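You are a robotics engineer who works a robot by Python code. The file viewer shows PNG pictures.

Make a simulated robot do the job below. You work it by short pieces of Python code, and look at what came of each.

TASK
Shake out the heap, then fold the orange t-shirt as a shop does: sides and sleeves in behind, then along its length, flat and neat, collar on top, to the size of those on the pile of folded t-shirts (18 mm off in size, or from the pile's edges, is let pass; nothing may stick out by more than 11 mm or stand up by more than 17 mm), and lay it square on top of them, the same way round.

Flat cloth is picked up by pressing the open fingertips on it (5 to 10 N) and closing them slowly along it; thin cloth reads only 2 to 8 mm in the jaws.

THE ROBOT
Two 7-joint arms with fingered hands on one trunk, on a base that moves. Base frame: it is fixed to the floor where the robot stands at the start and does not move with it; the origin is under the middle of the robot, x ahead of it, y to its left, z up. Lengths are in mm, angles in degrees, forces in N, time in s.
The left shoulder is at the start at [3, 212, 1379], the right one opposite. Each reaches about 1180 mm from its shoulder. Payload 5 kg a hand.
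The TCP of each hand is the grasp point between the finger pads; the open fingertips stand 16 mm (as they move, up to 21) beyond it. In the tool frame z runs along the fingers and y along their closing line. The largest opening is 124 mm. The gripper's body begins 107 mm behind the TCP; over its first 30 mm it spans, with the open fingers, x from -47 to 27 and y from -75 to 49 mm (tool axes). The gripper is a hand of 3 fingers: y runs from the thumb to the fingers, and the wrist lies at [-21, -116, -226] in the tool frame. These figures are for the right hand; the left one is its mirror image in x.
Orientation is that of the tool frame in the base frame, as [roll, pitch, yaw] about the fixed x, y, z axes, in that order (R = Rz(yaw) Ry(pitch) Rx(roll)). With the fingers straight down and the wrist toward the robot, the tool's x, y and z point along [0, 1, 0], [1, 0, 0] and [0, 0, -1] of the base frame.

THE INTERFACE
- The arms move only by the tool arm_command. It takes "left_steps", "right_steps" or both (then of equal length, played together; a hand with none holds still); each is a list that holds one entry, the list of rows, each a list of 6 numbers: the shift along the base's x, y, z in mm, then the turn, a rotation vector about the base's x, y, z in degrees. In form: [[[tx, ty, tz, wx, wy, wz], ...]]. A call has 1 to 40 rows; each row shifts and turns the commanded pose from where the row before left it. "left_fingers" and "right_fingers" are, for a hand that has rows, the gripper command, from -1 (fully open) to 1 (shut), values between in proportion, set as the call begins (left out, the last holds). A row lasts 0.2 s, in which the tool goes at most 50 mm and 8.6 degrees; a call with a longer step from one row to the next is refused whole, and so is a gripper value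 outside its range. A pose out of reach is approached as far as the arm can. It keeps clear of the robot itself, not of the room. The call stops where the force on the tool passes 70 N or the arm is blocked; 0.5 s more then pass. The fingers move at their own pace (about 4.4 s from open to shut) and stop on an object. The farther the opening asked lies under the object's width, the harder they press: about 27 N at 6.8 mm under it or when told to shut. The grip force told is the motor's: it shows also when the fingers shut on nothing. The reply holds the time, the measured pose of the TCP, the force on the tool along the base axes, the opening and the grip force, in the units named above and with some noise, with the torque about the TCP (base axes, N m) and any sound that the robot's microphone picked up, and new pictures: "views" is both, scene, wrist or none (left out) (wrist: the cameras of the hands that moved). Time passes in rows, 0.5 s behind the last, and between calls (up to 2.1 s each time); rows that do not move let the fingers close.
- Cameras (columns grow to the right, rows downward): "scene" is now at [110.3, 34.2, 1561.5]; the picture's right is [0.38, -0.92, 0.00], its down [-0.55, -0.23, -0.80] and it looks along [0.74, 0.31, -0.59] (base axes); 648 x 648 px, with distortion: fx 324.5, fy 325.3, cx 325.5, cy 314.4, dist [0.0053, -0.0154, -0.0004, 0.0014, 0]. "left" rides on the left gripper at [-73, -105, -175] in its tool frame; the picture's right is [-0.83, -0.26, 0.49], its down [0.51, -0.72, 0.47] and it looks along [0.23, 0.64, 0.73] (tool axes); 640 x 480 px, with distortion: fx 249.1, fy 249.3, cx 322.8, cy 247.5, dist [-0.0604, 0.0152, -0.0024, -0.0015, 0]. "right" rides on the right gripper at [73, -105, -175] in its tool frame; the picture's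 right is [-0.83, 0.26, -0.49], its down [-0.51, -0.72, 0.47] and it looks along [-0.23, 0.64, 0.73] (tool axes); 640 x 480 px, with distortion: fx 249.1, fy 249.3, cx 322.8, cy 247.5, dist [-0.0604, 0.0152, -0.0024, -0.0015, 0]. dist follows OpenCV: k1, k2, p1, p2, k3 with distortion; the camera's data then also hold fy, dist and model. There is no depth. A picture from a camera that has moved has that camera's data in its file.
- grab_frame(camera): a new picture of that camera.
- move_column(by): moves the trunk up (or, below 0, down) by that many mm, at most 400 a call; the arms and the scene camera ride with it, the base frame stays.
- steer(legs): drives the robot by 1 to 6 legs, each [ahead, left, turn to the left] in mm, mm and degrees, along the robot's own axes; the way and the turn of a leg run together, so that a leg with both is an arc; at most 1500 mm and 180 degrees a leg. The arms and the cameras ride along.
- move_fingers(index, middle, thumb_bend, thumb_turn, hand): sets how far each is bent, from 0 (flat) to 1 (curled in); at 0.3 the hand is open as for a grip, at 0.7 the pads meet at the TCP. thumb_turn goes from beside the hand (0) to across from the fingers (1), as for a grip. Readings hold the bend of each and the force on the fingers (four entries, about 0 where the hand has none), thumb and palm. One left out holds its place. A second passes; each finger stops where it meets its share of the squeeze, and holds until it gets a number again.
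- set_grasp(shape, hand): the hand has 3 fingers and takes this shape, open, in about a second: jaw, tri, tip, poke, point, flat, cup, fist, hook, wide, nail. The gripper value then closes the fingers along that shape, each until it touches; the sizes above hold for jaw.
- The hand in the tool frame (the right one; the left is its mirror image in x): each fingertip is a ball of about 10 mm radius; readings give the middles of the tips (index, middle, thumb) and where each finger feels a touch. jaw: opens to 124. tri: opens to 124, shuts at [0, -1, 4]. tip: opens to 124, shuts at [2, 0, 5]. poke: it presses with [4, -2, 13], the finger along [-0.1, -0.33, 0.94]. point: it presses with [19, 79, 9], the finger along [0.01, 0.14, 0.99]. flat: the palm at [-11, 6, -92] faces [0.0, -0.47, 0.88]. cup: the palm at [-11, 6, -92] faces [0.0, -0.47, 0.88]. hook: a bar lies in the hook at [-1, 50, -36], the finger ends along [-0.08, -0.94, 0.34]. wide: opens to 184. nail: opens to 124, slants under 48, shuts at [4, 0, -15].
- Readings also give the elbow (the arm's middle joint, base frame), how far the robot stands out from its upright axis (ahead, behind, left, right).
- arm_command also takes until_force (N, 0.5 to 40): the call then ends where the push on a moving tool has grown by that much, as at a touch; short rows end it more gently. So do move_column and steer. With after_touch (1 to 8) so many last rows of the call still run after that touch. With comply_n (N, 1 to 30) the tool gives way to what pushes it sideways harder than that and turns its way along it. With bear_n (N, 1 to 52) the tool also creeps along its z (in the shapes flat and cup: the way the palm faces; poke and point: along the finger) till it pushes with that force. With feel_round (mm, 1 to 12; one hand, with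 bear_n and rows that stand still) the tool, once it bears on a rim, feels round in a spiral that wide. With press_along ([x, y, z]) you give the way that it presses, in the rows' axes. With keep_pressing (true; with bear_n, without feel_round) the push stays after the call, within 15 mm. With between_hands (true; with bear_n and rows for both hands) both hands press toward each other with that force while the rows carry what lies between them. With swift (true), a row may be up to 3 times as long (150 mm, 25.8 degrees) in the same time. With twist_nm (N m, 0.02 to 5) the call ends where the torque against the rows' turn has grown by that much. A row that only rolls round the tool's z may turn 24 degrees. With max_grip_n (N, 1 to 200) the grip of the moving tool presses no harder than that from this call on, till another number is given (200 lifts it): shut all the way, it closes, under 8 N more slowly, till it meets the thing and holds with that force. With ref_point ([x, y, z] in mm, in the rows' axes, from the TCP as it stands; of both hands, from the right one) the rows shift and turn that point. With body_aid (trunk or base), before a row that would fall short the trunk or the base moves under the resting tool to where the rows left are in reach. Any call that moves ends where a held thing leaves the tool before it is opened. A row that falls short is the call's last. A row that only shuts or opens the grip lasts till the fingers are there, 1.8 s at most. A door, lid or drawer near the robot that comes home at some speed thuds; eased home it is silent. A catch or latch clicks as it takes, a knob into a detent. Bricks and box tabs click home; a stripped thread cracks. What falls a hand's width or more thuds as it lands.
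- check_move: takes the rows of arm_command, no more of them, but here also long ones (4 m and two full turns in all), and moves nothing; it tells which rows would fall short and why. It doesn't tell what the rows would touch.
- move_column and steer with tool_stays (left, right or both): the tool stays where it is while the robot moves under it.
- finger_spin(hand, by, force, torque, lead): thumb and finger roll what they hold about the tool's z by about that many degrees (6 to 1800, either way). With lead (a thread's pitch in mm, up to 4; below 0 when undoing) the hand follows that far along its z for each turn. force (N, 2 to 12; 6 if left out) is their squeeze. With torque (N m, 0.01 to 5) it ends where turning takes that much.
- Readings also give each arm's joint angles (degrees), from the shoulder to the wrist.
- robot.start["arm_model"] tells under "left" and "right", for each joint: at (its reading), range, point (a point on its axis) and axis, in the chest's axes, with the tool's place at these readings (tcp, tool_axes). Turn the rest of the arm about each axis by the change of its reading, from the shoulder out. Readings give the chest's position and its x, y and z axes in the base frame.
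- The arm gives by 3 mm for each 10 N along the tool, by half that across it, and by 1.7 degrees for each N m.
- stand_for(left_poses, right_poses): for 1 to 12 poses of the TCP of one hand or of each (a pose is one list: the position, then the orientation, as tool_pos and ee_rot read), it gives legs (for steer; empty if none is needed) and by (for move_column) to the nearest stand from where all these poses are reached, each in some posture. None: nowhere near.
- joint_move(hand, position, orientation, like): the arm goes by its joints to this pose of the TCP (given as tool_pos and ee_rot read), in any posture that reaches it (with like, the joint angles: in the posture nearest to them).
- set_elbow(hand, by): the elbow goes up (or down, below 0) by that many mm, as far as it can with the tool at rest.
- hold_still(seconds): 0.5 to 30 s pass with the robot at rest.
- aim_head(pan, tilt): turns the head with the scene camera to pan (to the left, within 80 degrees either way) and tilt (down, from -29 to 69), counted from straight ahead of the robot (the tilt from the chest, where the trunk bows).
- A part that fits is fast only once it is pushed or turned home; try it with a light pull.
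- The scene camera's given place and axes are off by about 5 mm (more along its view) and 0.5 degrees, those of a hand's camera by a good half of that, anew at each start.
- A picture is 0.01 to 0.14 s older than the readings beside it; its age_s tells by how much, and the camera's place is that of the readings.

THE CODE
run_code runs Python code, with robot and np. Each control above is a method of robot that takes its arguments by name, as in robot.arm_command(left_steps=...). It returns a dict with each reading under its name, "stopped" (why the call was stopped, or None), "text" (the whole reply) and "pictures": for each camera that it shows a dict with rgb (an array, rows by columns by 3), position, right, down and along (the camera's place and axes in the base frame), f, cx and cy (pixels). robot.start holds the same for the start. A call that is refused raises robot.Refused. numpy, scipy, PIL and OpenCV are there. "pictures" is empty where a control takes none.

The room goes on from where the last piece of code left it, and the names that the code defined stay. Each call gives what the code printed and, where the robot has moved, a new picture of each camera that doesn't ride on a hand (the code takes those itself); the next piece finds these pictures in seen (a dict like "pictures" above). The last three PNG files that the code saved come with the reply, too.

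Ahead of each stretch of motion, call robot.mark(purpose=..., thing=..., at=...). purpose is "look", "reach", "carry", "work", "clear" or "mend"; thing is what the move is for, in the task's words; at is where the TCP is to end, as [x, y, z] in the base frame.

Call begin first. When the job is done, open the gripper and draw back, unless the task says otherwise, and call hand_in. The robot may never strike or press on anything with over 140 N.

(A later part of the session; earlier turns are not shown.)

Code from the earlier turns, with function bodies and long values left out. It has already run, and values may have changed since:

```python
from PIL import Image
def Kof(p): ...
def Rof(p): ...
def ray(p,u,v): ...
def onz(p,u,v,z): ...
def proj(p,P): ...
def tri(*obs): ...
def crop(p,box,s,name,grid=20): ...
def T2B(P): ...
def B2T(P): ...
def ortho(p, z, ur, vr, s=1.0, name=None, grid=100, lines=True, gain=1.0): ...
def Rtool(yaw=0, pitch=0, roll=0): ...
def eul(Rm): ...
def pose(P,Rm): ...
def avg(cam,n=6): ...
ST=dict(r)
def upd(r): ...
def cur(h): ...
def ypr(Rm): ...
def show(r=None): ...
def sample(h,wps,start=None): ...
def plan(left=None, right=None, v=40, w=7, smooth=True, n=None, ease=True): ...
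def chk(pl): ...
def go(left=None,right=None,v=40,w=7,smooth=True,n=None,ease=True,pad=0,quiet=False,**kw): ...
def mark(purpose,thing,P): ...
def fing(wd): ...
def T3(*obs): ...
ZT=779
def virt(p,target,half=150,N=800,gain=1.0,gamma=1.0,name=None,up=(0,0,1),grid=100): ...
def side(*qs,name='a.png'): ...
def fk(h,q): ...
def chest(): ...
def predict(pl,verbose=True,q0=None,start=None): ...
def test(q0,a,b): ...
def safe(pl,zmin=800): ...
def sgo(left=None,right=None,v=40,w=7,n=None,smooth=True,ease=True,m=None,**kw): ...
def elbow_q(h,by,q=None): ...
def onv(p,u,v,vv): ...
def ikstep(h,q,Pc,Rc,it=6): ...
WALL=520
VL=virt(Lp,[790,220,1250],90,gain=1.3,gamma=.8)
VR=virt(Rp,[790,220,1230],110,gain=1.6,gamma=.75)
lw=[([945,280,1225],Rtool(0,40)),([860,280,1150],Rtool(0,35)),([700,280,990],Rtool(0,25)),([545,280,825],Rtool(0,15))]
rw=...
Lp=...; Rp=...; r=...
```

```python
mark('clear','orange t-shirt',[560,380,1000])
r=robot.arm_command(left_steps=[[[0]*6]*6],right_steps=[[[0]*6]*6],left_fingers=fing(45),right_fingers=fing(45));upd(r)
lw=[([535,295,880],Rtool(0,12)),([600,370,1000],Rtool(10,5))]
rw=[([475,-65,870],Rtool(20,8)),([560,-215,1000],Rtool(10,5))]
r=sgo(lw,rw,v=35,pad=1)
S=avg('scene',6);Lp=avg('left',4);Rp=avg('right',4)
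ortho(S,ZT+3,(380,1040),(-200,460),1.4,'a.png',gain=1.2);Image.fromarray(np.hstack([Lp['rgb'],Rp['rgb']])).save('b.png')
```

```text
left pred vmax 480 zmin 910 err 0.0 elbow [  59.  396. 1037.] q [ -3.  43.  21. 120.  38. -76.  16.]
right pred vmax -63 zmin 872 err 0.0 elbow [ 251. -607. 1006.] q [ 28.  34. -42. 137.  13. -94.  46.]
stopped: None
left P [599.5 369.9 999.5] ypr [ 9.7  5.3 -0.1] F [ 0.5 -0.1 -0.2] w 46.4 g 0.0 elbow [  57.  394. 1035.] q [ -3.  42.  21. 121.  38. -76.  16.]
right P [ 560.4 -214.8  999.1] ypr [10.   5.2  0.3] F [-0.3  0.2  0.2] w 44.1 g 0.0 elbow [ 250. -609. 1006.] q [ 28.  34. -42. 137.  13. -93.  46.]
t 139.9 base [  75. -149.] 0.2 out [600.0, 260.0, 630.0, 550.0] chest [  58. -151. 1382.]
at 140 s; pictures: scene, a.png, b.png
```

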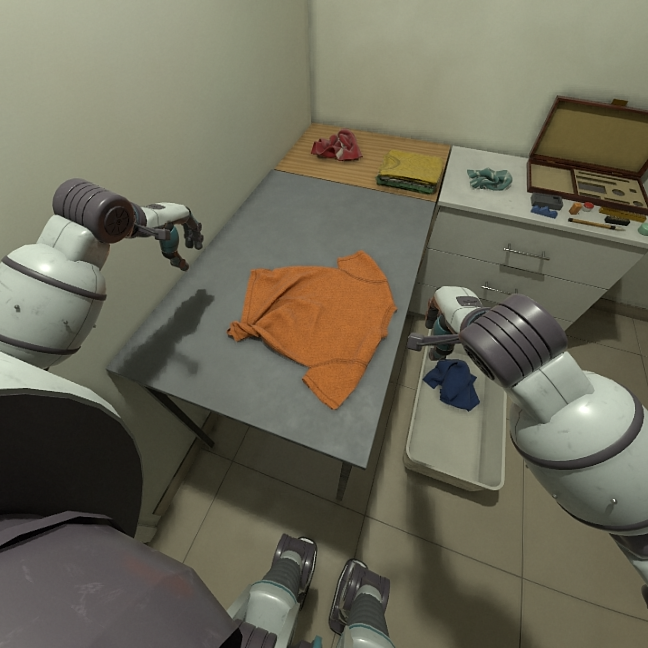

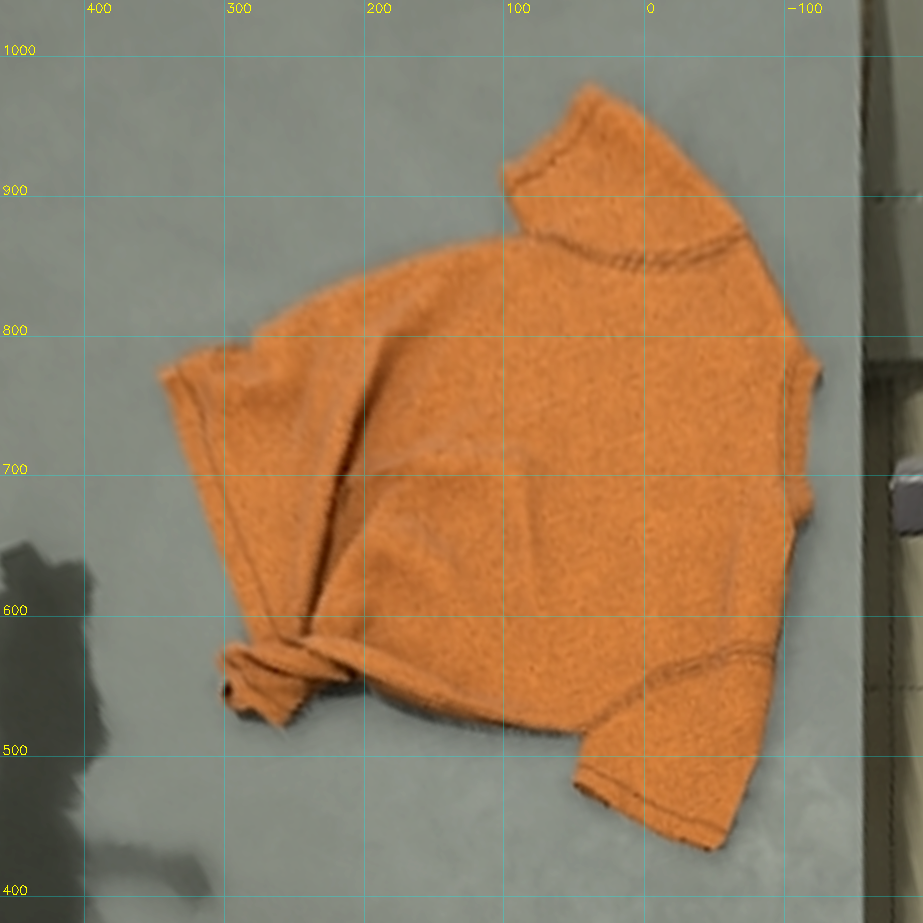

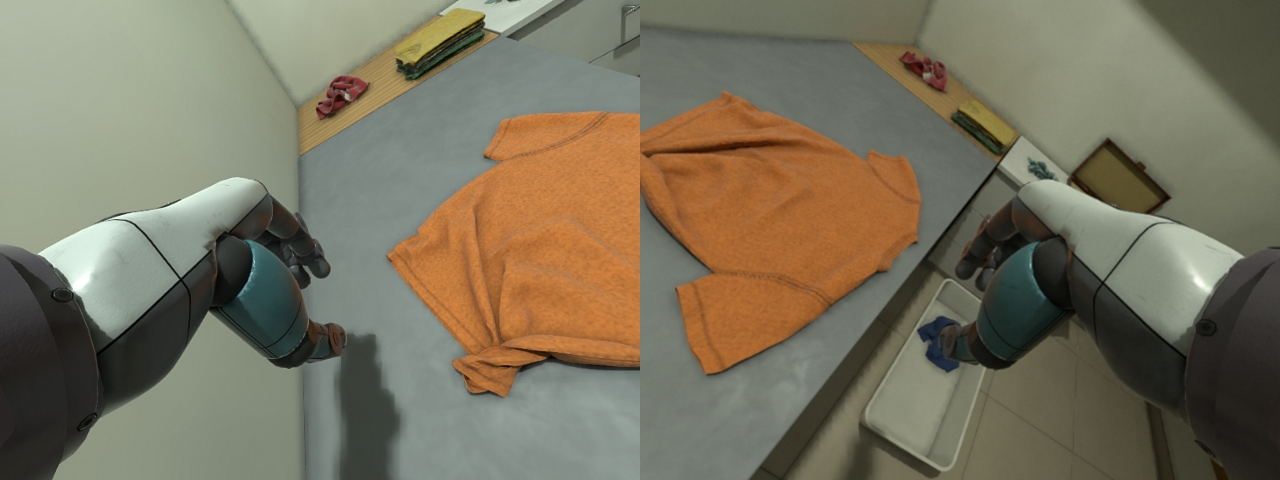

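```python
Lp=avg('left',10)
crop(Lp,(435,305,595,410),9,'a.png',grid=10)
```

```text
at 140 s; pictures: a.png
```

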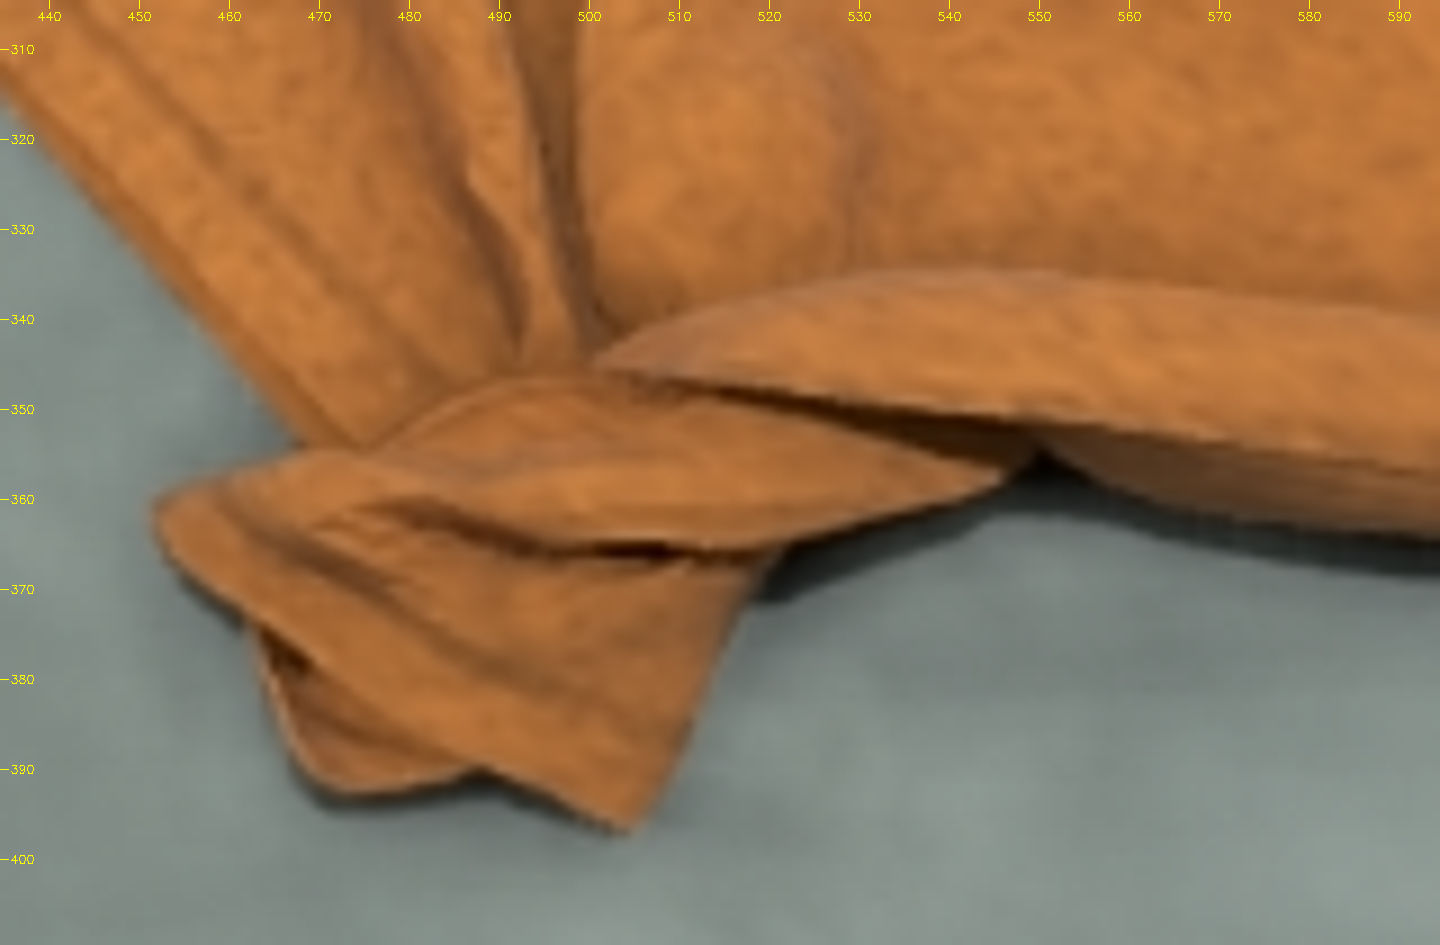

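```python
def pinch(hands,force=7,n0=7,n1=8,**kw):
    z={h+'_steps':[[[0]*6]*n0] for h in hands}
    r=robot.arm_command(**z,bear_n=force);show(r)
    z={h+'_steps':[[[0]*6]*n1] for h in hands}
    r=robot.arm_command(**z,**{h+'_fingers':1 for h in hands},bear_n=force,**kw);show(r)
    for h in hands: print(h,ST[h+'_fingertips'])
lw=[([735,325,880],Rtool(10,0)),([752,313,806],Rtool(10,0))]
rw=[([880,-30,880],Rtool(35,0)),([915,2,806],Rtool(35,0))]
r=sgo(lw,rw,v=35,left_fingers=fing(38),right_fingers=fing(38),m=('reach','far side of the orange t-shirt',rw[-1][0]))
Lp=avg('left',3);Rp=avg('right',3);Image.fromarray(np.hstack([Lp['rgb'],Rp['rgb']])).save('b.png')
```

```text
left pred vmax 479 zmin 913 err 0.0 elbow [193. 319. 992.] q [ 18.  33.  -4.  90.  25. -63.  15.]
right pred vmax -17 zmin 931 err 0.0 elbow [ 463. -316. 1098.] q [ 58.  -2. -51.  45.  36. -48.   0.]
stopped: None
left P [751.9 314.2 806.2] ypr [10.1 -0.1  0.2] F [ 0.7  0.3 -0.2] w 38.6 g 0.1 elbow [194. 319. 992.] q [ 18.  33.  -4.  90.  24. -63.  15.]
right P [915.6   1.1 807. ] ypr [34.7  0.1 -0.3] F [-0.3  0.2  0.2] w 38.4 g 0.1 elbow [ 465. -321. 1101.] q [ 58.  -2. -53.  45.  37. -48.   2.]
t 144.2 base [  75. -149.] 0.2 out [920.0, 260.0, 560.0, 290.0] chest [  58. -150. 1382.]
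at 144 s; pictures: scene, b.png
```

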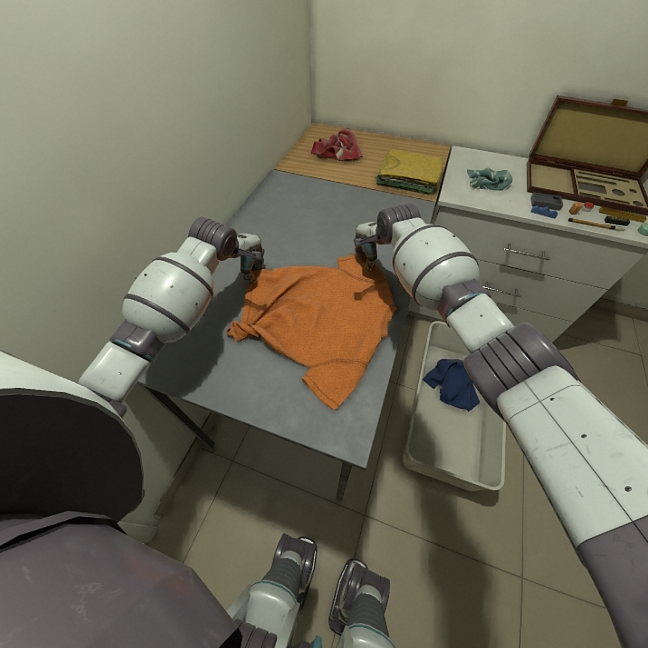

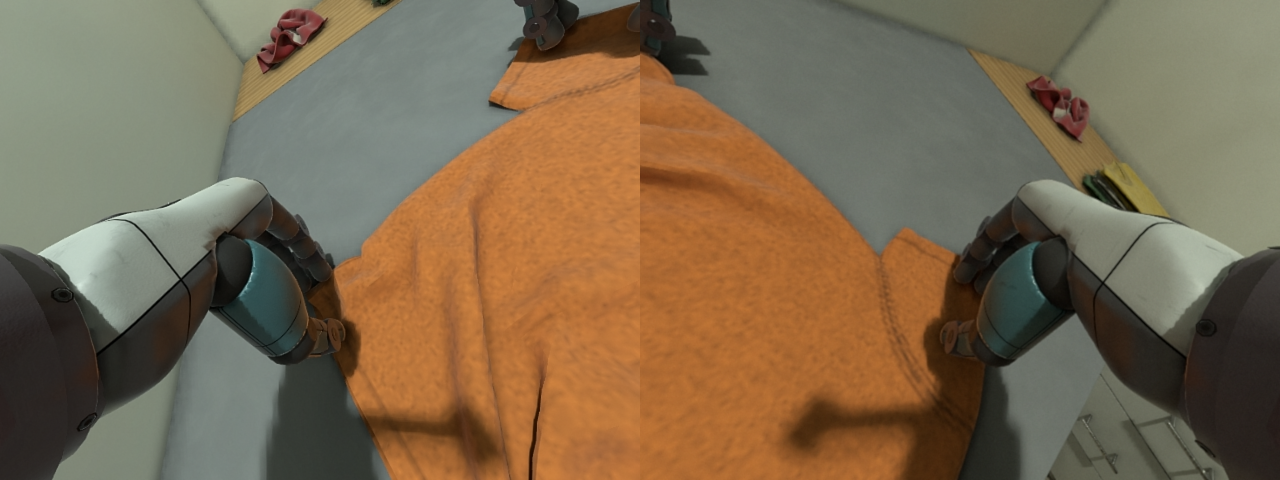

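```python
pinch(('left','right'),max_grip_n=14)
lw=[([750,315,880],Rtool(8,0))];rw=[([890,-8,900],Rtool(30,0))]
r=sgo(lw,rw,v=20,m=('work','shake out the orange t-shirt',rw[-1][0]))
Lp=avg('left',2);Rp=avg('right',2);Image.fromarray(np.hstack([Lp['rgb'],Rp['rgb']])).save('b.png')
```

```text
stopped: None
left P [751.6 313.8 796.4] ypr [10.1 -0.2  0.3] F [ 1.6 -0.2  9.9] w 37.2 g 0.1 elbow [194. 316. 991.] q [ 18.  32.  -4.  88.  24. -62.  14.]
right P [915.2   2.  797.7] ypr [34.7  0.6 -0.2] F [ 1.1 -0.3  9.2] w 36.9 g 0.0 elbow [ 464. -315. 1099.] q [ 58.  -2. -53.  44.  37. -46.   1.]
t 146.1 base [  75. -149.] 0.2 out [920.0, 260.0, 560.0, 290.0] chest [  56. -151. 1382.]
stopped: None
left P [751.2 313.9 796. ] ypr [10.1 -0.2  0.2] F [-2.8 -1.2  8.7] w 0.0 g 14.0 elbow [194. 316. 991.] q [ 18.  32.  -4.  88.  24. -62.  14.]
right P [915.3   3.1 797.8] ypr [34.7  0.2 -0.3] F [0.2 1.3 5.9] w 0.0 g 13.7 elbow [ 465. -314. 1101.] q [ 58.  -2. -53.  43.  37. -46.   1.]
t 149.9 base [  75. -149.] 0.2 out [900.0, 260.0, 560.0, 290.0] chest [  56. -151. 1382.]
left [[-8.8, -0.9, 4.2], [16.3, -0.4, 4.1], [-0.2, -20.0, 2.5]]
right [[8.0, 4.1, 4.9], [-15.5, 3.0, 5.8], [-0.7, -13.0, 4.5]]
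left pred vmax 426 zmin 912 err 0.0 elbow [ 201.  340. 1011.] q [ 20.  36.  -3.  95.  29. -70.  14.]
right pred vmax -15 zmin 957 err 0.0 elbow [ 462. -369. 1096.] q [ 57.   4. -52.  64.  31. -61.  15.]
stopped: None
left P [750.6 315.  876.6] ypr [8.2 0.3 0.2] F [ 0.4 -0.2 -0.5] w 0.0 g 13.6 elbow [ 199.  341. 1009.] q [ 19.  36.  -3.  96.  28. -70.  14.]
right P [890.  -10.1 895.6] ypr [30.4 -0.3  0. ] F [-0.3  0.2 -0.2] w 0.0 g 13.8 elbow [ 461. -368. 1092.] q [ 57.   4. -51.  64.  31. -62.  14.]
t 152.2 base [  75. -149.] 0.2 out [870.0, 260.0, 580.0, 310.0] chest [  58. -150. 1382.]
at 152 s; pictures: scene, b.png
```

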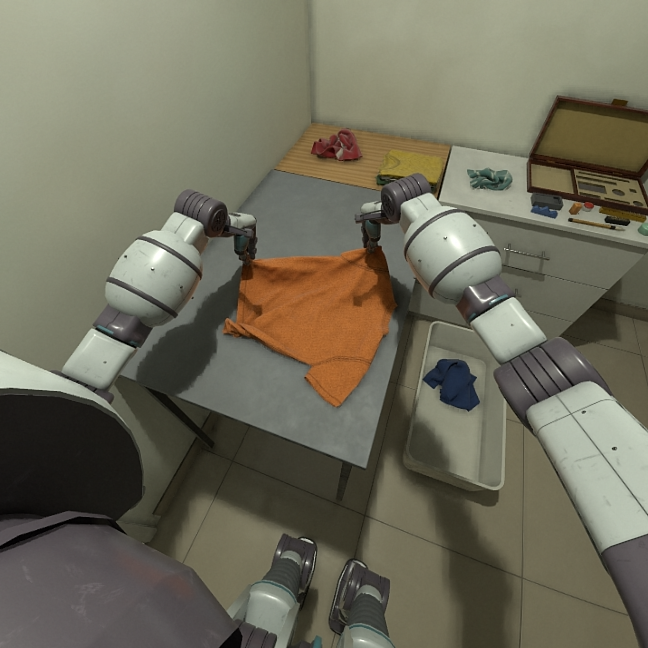

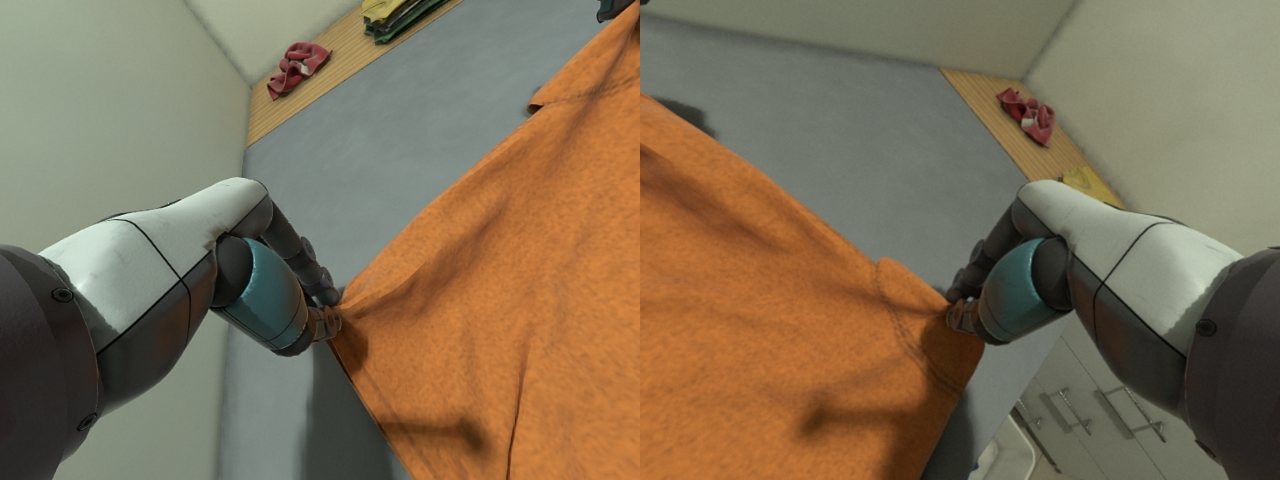

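```python
show()
lw=[([740,305,1080],Rtool(5,10)),([760,285,1270],Rtool(0,28))]
rw=[([790,-50,1110],Rtool(25,8)),([760,-70,1320],Rtool(20,25))]
r=sgo(lw,rw,v=40,m=('work','shake out the orange t-shirt',lw[-1][0]))
if r:
    rows=[]
    for i in range(2): rows+=[[0,0,130,0,0,0],[0]*6,[0,0,-130,0,0,0],[0]*6]
    pl=dict(left_steps=[rows+[[0]*6]*3],right_steps=[rows+[[0]*6]*3])
    res=predict({k:[np.array(v[0],float)] for k,v in pl.items()})
    if res['left'][0]<WALL-10:
        r=robot.arm_command(**pl,swift=True);show(r)
    S=avg('scene',4);Lp=avg('left',3);Rp=avg('right',3)
    virt(S,[760,100,1100],300,gain=1.3,gamma=.8,name='a.png');Image.fromarray(np.hstack([Lp['rgb'],Rp['rgb']])).save('b.png')
```

```text
left P [750.6 315.  876.6] ypr [8.2 0.3 0.2] F [ 0.4 -0.2 -0.5] w 0.0 g 13.6 elbow [ 199.  341. 1009.] q [ 19.  36.  -3.  96.  28. -70.  14.]
right P [890.  -10.1 895.6] ypr [30.4 -0.3  0. ] F [-0.3  0.2 -0.2] w 0.0 g 13.8 elbow [ 461. -368. 1092.] q [ 57.   4. -51.  64.  31. -62.  14.]
t 152.2 base [  75. -149.] 0.2 out [870.0, 260.0, 580.0, 310.0] chest [  58. -150. 1382.]
left pred vmax 474 zmin 936 err 0.0 elbow [ 265.  394. 1089.] q [ 33.  44.   7. 118.  39. -78.  15.]
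right pred vmax -25 zmin 1005 err 0.0 elbow [ 493. -457. 1159.] q [ 65.  14. -40. 116.  23. -93.  36.]
stopped: None
left P [ 760.2  284.3 1268.9] ypr [-0.3 27.8 -0. ] F [ 0.4 -0.3 -0.1] w 0.0 g 13.9 elbow [ 264.  397. 1091.] q [ 33.  44.   7. 118.  39. -77.  15.]
right P [ 760.3  -69.5 1319.4] ypr [19.8 25.   0.3] F [ 0.   0.1 -0.4] w 0.0 g 14.2 elbow [ 493. -458. 1160.] q [ 65.  14. -41. 116.  23. -92.  37.]
t 156.3 base [  75. -149.] 0.2 out [730.0, 260.0, 640.0, 390.0] chest [  58. -150. 1382.]
left pred vmax 498 zmin 1022 err 0.0 elbow [ 255.  411. 1103.] q [ 33.  47.   5. 118.  40. -76.  17.]
right pred vmax -94 zmin 1095 err 0.0 elbow [ 497. -475. 1176.] q [ 67.  17. -43. 116.  25. -91.  40.]
stopped: None
left P [ 760.2  284.3 1268.9] ypr [-0.3 27.8 -0. ] F [ 0.5 -0.1 -0.1] w 0.0 g 13.9 elbow [ 263.  396. 1090.] q [ 33.  44.   7. 118.  39. -77.  15.]
right P [ 760.2  -69.4 1319.3] ypr [19.8 25.   0.3] F [ 0.1  0.2 -0.3] w 0.0 g 13.4 elbow [ 492. -458. 1160.] q [ 65.  14. -41. 116.  23. -92.  37.]
t 159.5 base [  75. -149.] 0.2 out [730.0, 260.0, 640.0, 390.0] chest [  58. -150. 1382.]
at 161 s; pictures: scene, a.png, b.png
```

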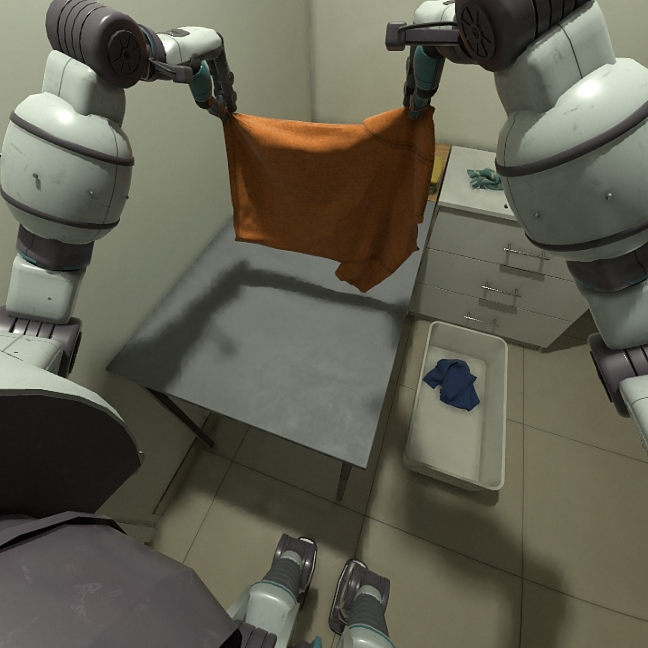

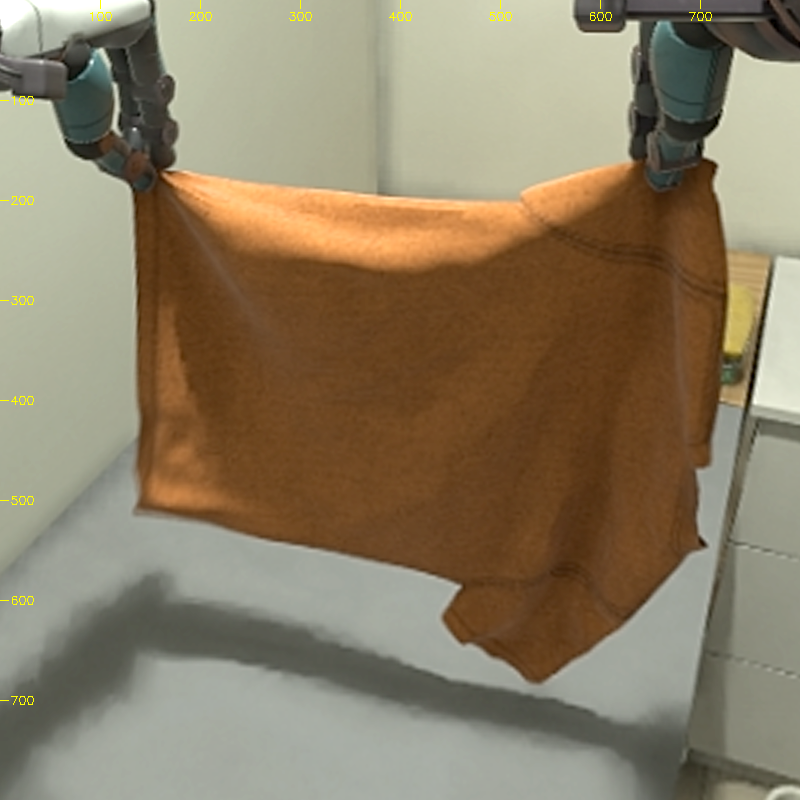

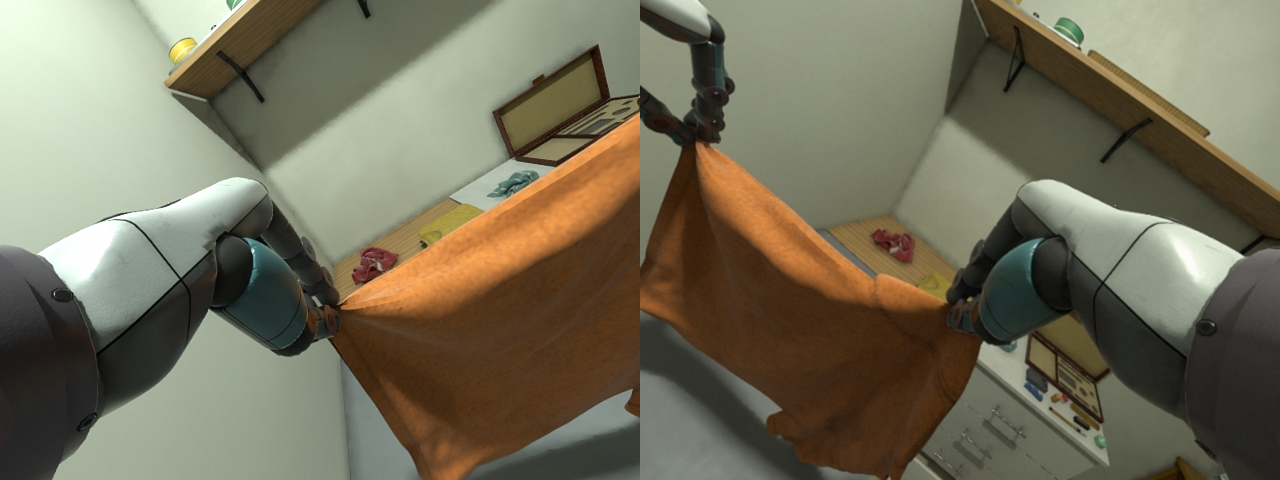

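```python
VS=virt(S,[760,100,1100],300,gain=1.3,gamma=.8)
def onu(p,u,v,uu):
    o,d=ray(p,u,v);o=B2T(o);d=B2T(d);return (o+d*(uu-o[0])/d[0]).round()
for nme,(a,b) in dict(hemtop=(137,190),hemlow=(137,512),pitlow=(460,582),tip=(540,684),shlow=(627,617),collow=(706,546),coltop=(710,464),shtop=(725,293),pittop=(522,197)).items(): print(nme,onu(VS,a,b,765))
def laypath(u0,dv):
    lw=[([u0+130,285+dv,1235],Rtool(0,35)),([u0,275+dv,1185],Rtool(0,35)),([u0+70,280+dv,1090],Rtool(0,35)),([u0+220,295,965],Rtool(0,35)),([822,300,865],Rtool(0,35))]
    rw=[([u0+130,-70+dv,1285],Rtool(20,30)),([u0,-80+dv,1240],Rtool(20,30)),([u0+75,-75+dv,1140],Rtool(20,30)),([u0+245,-60,995],Rtool(20,32)),([868,-55,875],Rtool(20,35))]
    return lw,rw
for u0,dv in ((450,0),(470,-30),(500,-30)):
    lw,rw=laypath(u0,dv);print(u0,dv);predict(plan(lw,rw));print(robot.check_move(**plan(lw,rw))['text'][:300])
```

```text
hemtop [ 765.  310. 1234.]
hemlow [765. 367. 902.]
pitlow [765.  48. 924.]
tip [765. -28. 828.]
shlow [765. -90. 935.]
collow [ 765. -136. 1026.]
coltop [ 765. -127. 1099.]
shtop [ 765. -114. 1230.]
pittop [ 765.   19. 1273.]
450 0
left pred vmax 481 zmin 849 err 84.7 elbow [171. 212. 934.] q [ 14.  17.  13.  90.  40. -32. -25.]
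right pred vmax -69 zmin 933 err 112.1 elbow [ 532. -470. 1271.] q [  85.   16. -125.   84.  -17.  -50.  125.]
left hand would fall short: row 7, 8, 9 (row 7: joint 4 at its end (1 is at the shoulder); short by 36.0 mm and 0.0 degrees; another posture of the arm reaches the last pose; with body_aid the robot looks for a place from which the rows are in reach)
right hand would fall short: row 7, 8, 9 (row 7: 
470 -30
left pred vmax 477 zmin 862 err 102.8 elbow [163. 245. 945.] q [ 13.  22.   9.  90.  37. -29. -17.]
right pred vmax -87 zmin 933 err 119.4 elbow [ 494. -509. 1191.] q [  73.   22. -105.   84.  -19.  -46.  108.]
left hand would fall short: row 6, 7, 8 (row 6: joint 4 at its end (1 is at the shoulder); short by 32.0 mm and 0.0 degrees; another posture of the arm reaches the last pose; with body_aid the robot looks for a place from which the rows are in reach)
right hand would fall short: row 6, 7, 8 (row 6: 
500 -30
left pred vmax 476 zmin 867 err 79.0 elbow [160. 262. 952.] q [ 12.  24.   6.  90.  36. -27. -13.]
right pred vmax -87 zmin 933 err 88.3 elbow [ 457. -518. 1131.] q [ 63.  23. -90.  84. -20. -43.  94.]
left hand would fall short: row 6, 7, 8 (row 6: joint 4 at its end (1 is at the shoulder); short by 23.0 mm and 0.0 degrees; another posture of the arm reaches the last pose; with body_aid the robot looks for a place from which the rows are in reach)
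right hand would fall short: row 6, 7, 8 (row 6:
at 161 s; pictures: scene
```

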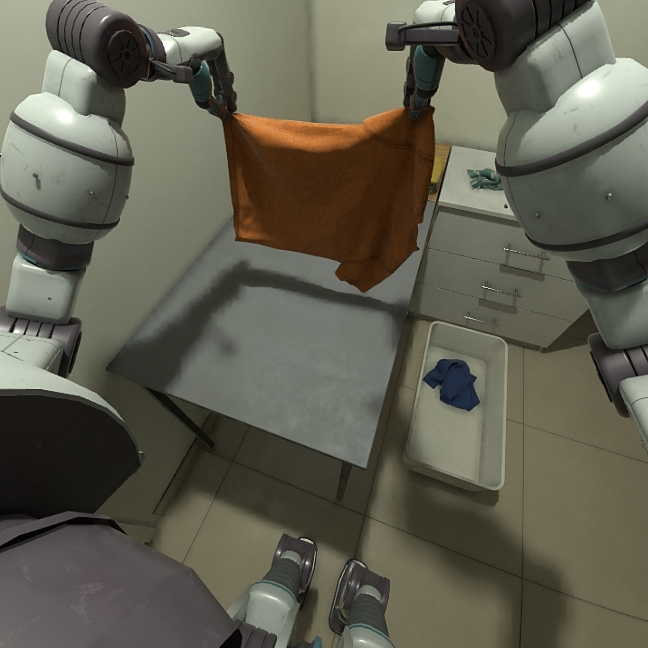

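```python
mark('work','lay the orange t-shirt face down',[610,-70,1320])
r=robot.steer(legs=[[-150,0,0]]);show(r)
def laypath(u0,p0=22):
    lw=[([u0+20,285,1265],Rtool(0,p0)),([u0-5,287,1225],Rtool(0,p0)),([u0+70,292,1125],Rtool(0,28)),([u0+230,298,985],Rtool(0,33)),([832,300,865],Rtool(0,35))]
    rw=[([u0+20,-68,1303],Rtool(20,p0)),([u0-5,-66,1260],Rtool(20,p0)),([u0+72,-62,1158],Rtool(20,28)),([u0+248,-57,1008],Rtool(20,33)),([868,-55,875],Rtool(20,35))]
    return lw,rw
for u0,p0 in ((440,22),(450,15),(470,22)):
    lw,rw=laypath(u0,p0);print(u0,p0);predict(plan(lw,rw));print(robot.check_move(**plan(lw,rw))['text'][:300])
```

```text
stopped: None
left P [ 608.2  284.8 1269.1] ypr [-0.3 27.9 -0. ] F [ 0.6 -1.   0.3] w 0.0 g 13.5 elbow [ 113.  396. 1090.] q [ 33.  44.   7. 118.  39. -77.  15.]
right P [ 607.7  -69.1 1319.7] ypr [19.8 25.1  0.3] F [-0.1  0.8  0. ] w 0.0 g 13.9 elbow [ 342. -458. 1160.] q [ 65.  14. -41. 116.  23. -92.  37.]
t 162.6 base [ -76. -150.] -0.3 out [720.0, 260.0, 640.0, 390.0] chest [ -94. -150. 1382.]
440 22
left pred vmax 502 zmin 893 err 0.0 elbow [ 170.  260. 1018.] q [ 36.  25.  -7.  61.  43. -19. -19.]
right pred vmax -87 zmin 933 err 0.0 elbow [ 321. -405. 1111.] q [ 61.   9. -71.  51. -17. -20.  78.]
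every row is in reach
left fingertips at the last pose, as now bent (base frame): [[712.0, 523.0, 866.0], [705.0, 546.0, 866.0], [695.0, 526.0, 856.0]]
right fingertips at the last pose, as now bent (base frame): [[846.0, 211.0, 878.0], [860.0, 191.0, 877.0], [840.0, 195.0, 869.0]]
450 15
left pred vmax 514 zmin 894 err 0.0 elbow [ 170.  262. 1018.] q [ 36.  25.  -8.  61.  43. -19. -18.]
right pred vmax -80 zmin 933 err 0.0 elbow [ 323. -406. 1114.] q [ 61.   9. -73.  51. -18. -20.  79.]
every row is in reach
left fingertips at the last pose, as now bent (base frame): [[713.0, 523.0, 866.0], [706.0, 546.0, 866.0], [695.0, 526.0, 856.0]]
right fingertips at the last pose, as now bent (base frame): [[846.0, 211.0, 878.0], [860.0, 192.0, 877.0], [840.0, 195.0, 869.0]]
470 22
left pred vmax 502 zmin 896 err 0.0 elbow [ 170.  266. 1021.] q [ 36.  26.  -9.  61.  43. -18. -16.]
right pred vmax -87 zmin 933 err 0.0 elbow [ 308. -395. 1092.] q [ 57.   8. -63.  51. -15. -19.  67.]
every row is in reach
left fingertips at the last pose, as now bent (base frame): [[713.0, 523.0, 866.0], [706.0, 546.0, 866.0], [695.0, 526.0, 856.0]]
right fingertips at the last pose, as now bent (base frame): [[846.0, 211.0, 878.0], [860.0, 191.0, 877.0], [840.0, 195.0, 869.0]]
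at 163 s; pictures: scene
```

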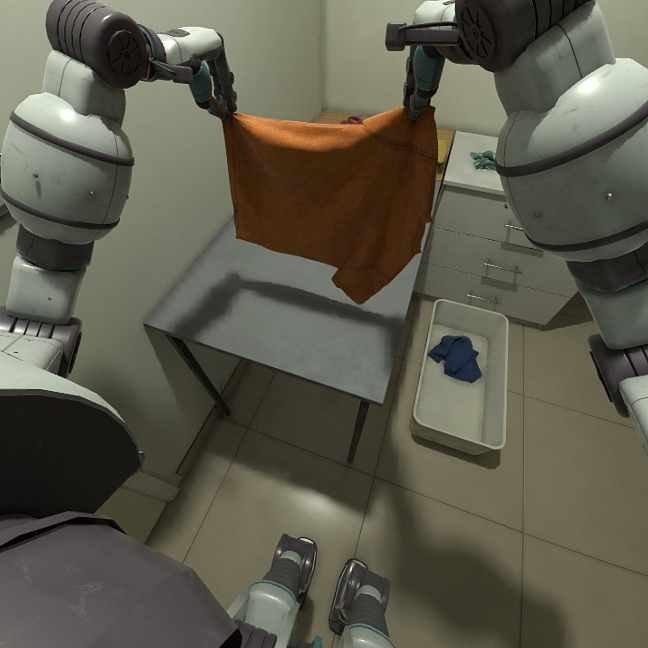

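```python
u0=445
lw=[([u0+25,250,1262],Rtool(5,27)),([u0-5,245,1222],Rtool(5,27)),([u0+70,262,1125],Rtool(5,29)),([u0+230,290,985],Rtool(3,33)),([832,300,865],Rtool(0,35))]
rw=[([u0+25,-104,1300],Rtool(20,24)),([u0-5,-109,1258],Rtool(20,24)),([u0+72,-92,1158],Rtool(20,27)),([u0+248,-64,1008],Rtool(20,31)),([868,-55,875],Rtool(20,33))]
res=predict(plan(lw,rw))
if res['left'][0]<490:
    r=sgo(lw,rw,v=32,m=('work','lay the orange t-shirt face down',rw[-1][0]))
    S=avg('scene',4);Lp=avg('left',3);Rp=avg('right',3)
    ortho(S,ZT+3,(330,1040),(-200,460),1.3,'a.png',gain=1.2);Image.fromarray(np.hstack([Lp['rgb'],Rp['rgb']])).save('b.png')
```

```text
left pred vmax 484 zmin 902 err 0.0 elbow [ 169.  289. 1034.] q [ 37.  30. -16.  61.  39. -15.  -6.]
right pred vmax -85 zmin 941 err 0.0 elbow [ 312. -395. 1098.] q [ 58.   8. -64.  51.  -8. -20.  62.]
left pred vmax 483 zmin 902 err 0.0 elbow [ 169.  289. 1034.] q [ 37.  30. -16.  61.  39. -15.  -6.]
right pred vmax -85 zmin 941 err 0.0 elbow [ 312. -395. 1098.] q [ 58.   8. -64.  51.  -8. -20.  62.]
stopped: None
left P [832.  300.3 869.1] ypr [-0.  35.2  0. ] F [ 0.4 -0.5  0. ] w 0.0 g 14.3 elbow [ 168.  290. 1034.] q [ 36.  30. -16.  61.  39. -16.  -6.]
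right P [868.2 -54.5 879. ] ypr [20.1 33.1  0. ] F [-0.1  0.4  0.1] w 0.0 g 13.6 elbow [ 294. -376. 1072.] q [ 54.   5. -51.  52.  -3. -20.  44.]
t 172.2 base [ -76. -150.] -0.3 out [980.0, 260.0, 550.0, 320.0] chest [ -93. -150. 1382.]
at 172 s; pictures: scene, a.png, b.png
```

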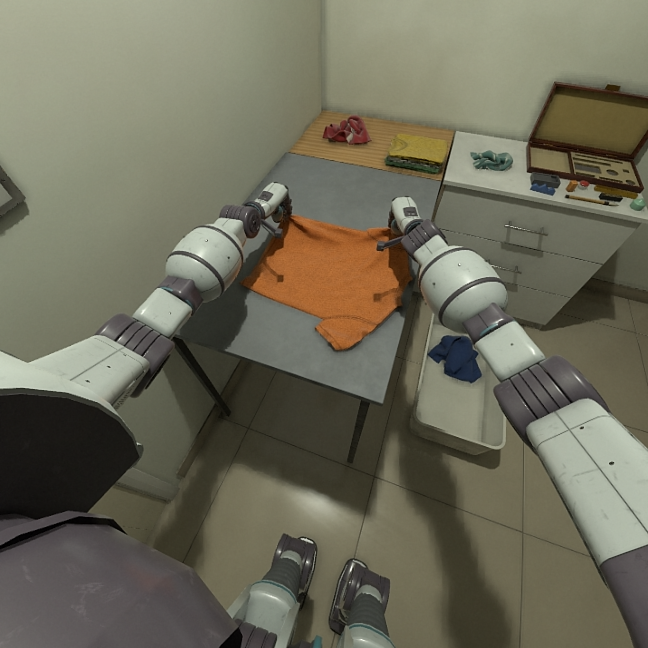

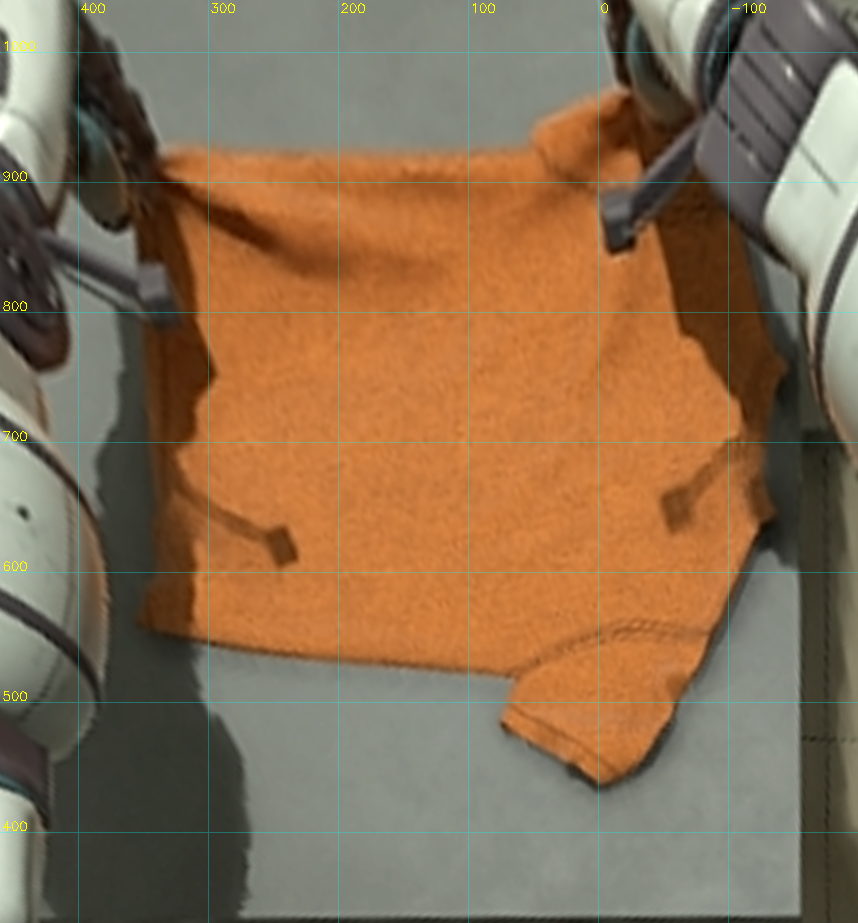

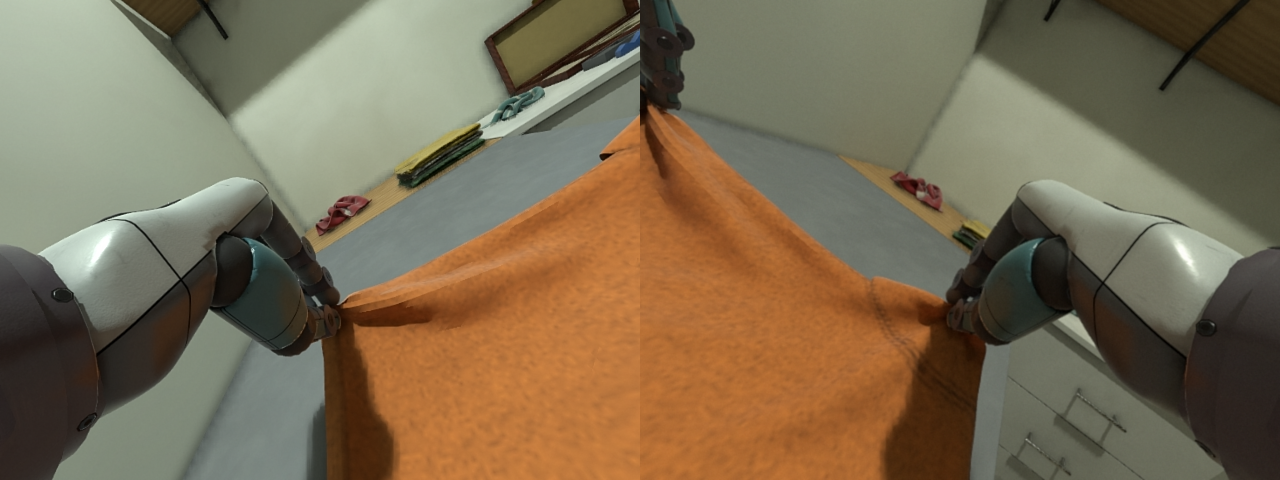

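```python
mark('work','lay the orange t-shirt face down',[895,-55,806])
r=robot.steer(legs=[[148,0,0]],tool_stays='both');show(r)
lw=[([838,300,825],Rtool(0,22)),([866,300,804],Rtool(0,10))]
rw=[([868,-55,828],Rtool(20,22)),([893,-55,804],Rtool(20,10))]
r=sgo(lw,rw,v=14,w=4)
S=avg('scene',4);Lp=avg('left',3);Rp=avg('right',3)
ortho(S,ZT+3,(380,1040),(-200,460),1.3,'a.png',gain=1.2);Image.fromarray(np.hstack([Lp['rgb'],Rp['rgb']])).save('b.png')
```

```text
stopped: None
left P [829.9 301.2 868.4] ypr [ 0.1 35.2  0.1] F [ 0.  -0.6 -0.1] w 0.0 g 13.7 elbow [163. 306. 977.] q [ 14.  31.  -1.  88.  30. -23.   1.]
right P [866.  -53.6 878.6] ypr [20.2 33.1 -0. ] F [-0.1  0.3  0.4] w 0.0 g 14.5 elbow [ 340. -448.  991.] q [ 38.  14. -49.  84. -11. -35.  46.]
t 176.2 base [  74. -149.] 0.0 out [830.0, 260.0, 550.0, 390.0] chest [  53. -151. 1382.]
left pred vmax 414 zmin 880 err 0.0 elbow [ 270.  301. 1015.] q [ 30.  31. -11.  72.  33. -46.  -0.]
right pred vmax -62 zmin 896 err 0.0 elbow [ 419. -411. 1052.] q [ 51.   9. -57.  65.  17. -46.  33.]
stopped: None
left P [868.3 299.  810.7] ypr [-0.1 10.2  0.1] F [ 0.4 -0.  -0.2] w 0.0 g 13.7 elbow [ 272.  302. 1016.] q [ 30.  31. -11.  73.  32. -46.   0.]
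right P [895.2 -55.4 810.5] ypr [20.  10.4 -0. ] F [0.  0.4 0.2] w 0.0 g 14.3 elbow [ 420. -412. 1053.] q [ 51.  10. -57.  66.  17. -46.  33.]
t 179.3 base [  74. -149.] 0.0 out [880.0, 260.0, 540.0, 360.0] chest [  53. -151. 1382.]
at 179 s; pictures: scene, a.png, b.png
```

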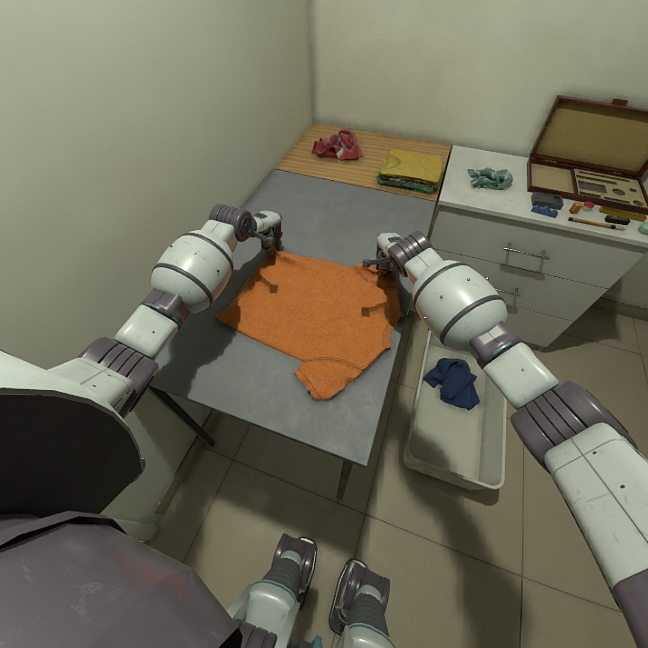

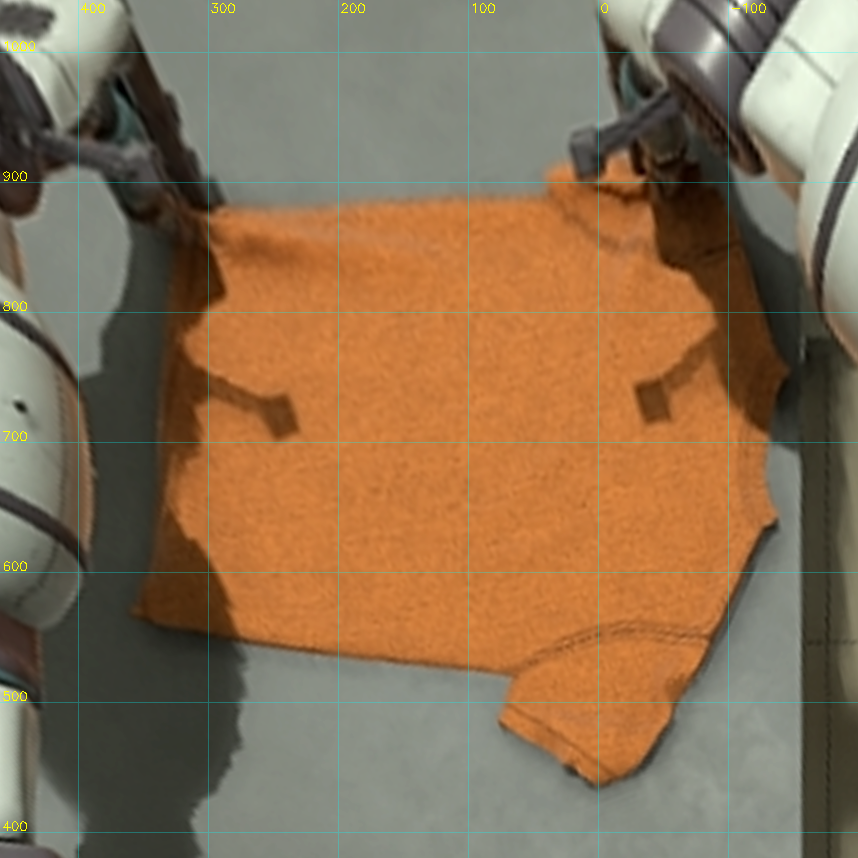

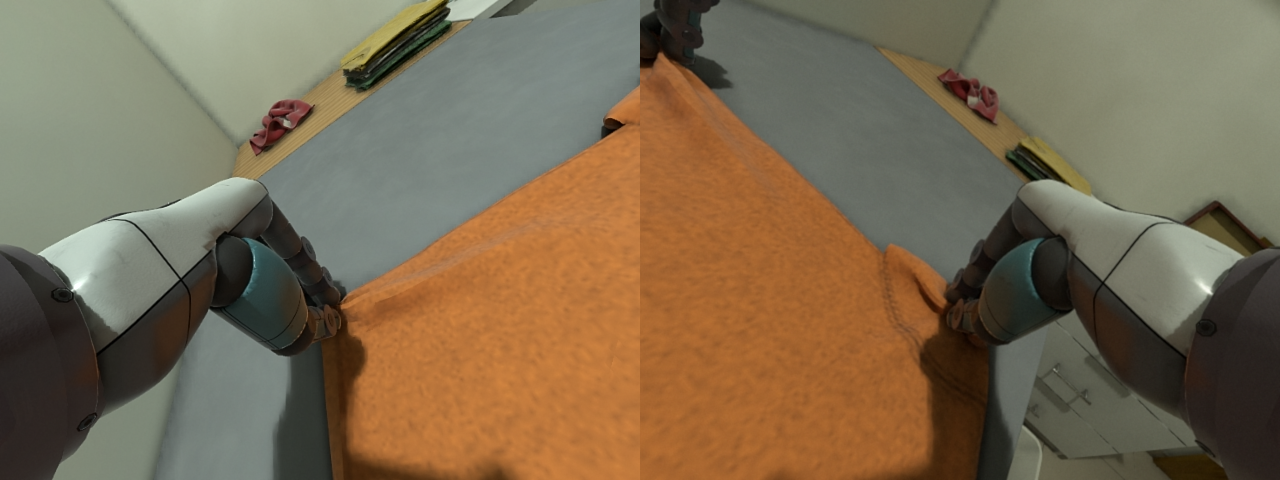

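```python
S=avg('scene',10);Lp=avg('left',8);Rp=avg('right',8)
def enh(im,lo=None,hi=None):
    g=im[...,0].astype(float)*.6+im[...,1]*.4;m=(im[...,0].astype(int)-im[...,2])>45
    lo=np.percentile(g[m],2) if lo is None else lo;hi=np.percentile(g[m],99.5) if hi is None else hi
    o=im.copy();t=np.clip((g-lo)/(hi-lo),0,1)[...,None]*np.array([255,215,170]);o[m]=t[m].astype(np.uint8);return o
a=crop(Lp,(290,90,640,480),2,'a.png',grid=50);b=crop(Rp,(0,30,380,420),2,'a.png',grid=50);side(enh(a),enh(b))
Image.fromarray(enh(ortho(S,ZT+3,(400,980),(-180,400),1.7,gain=1.2,grid=0))).save('b.png')
```

```text
at 179 s; pictures: a.png, b.png
```

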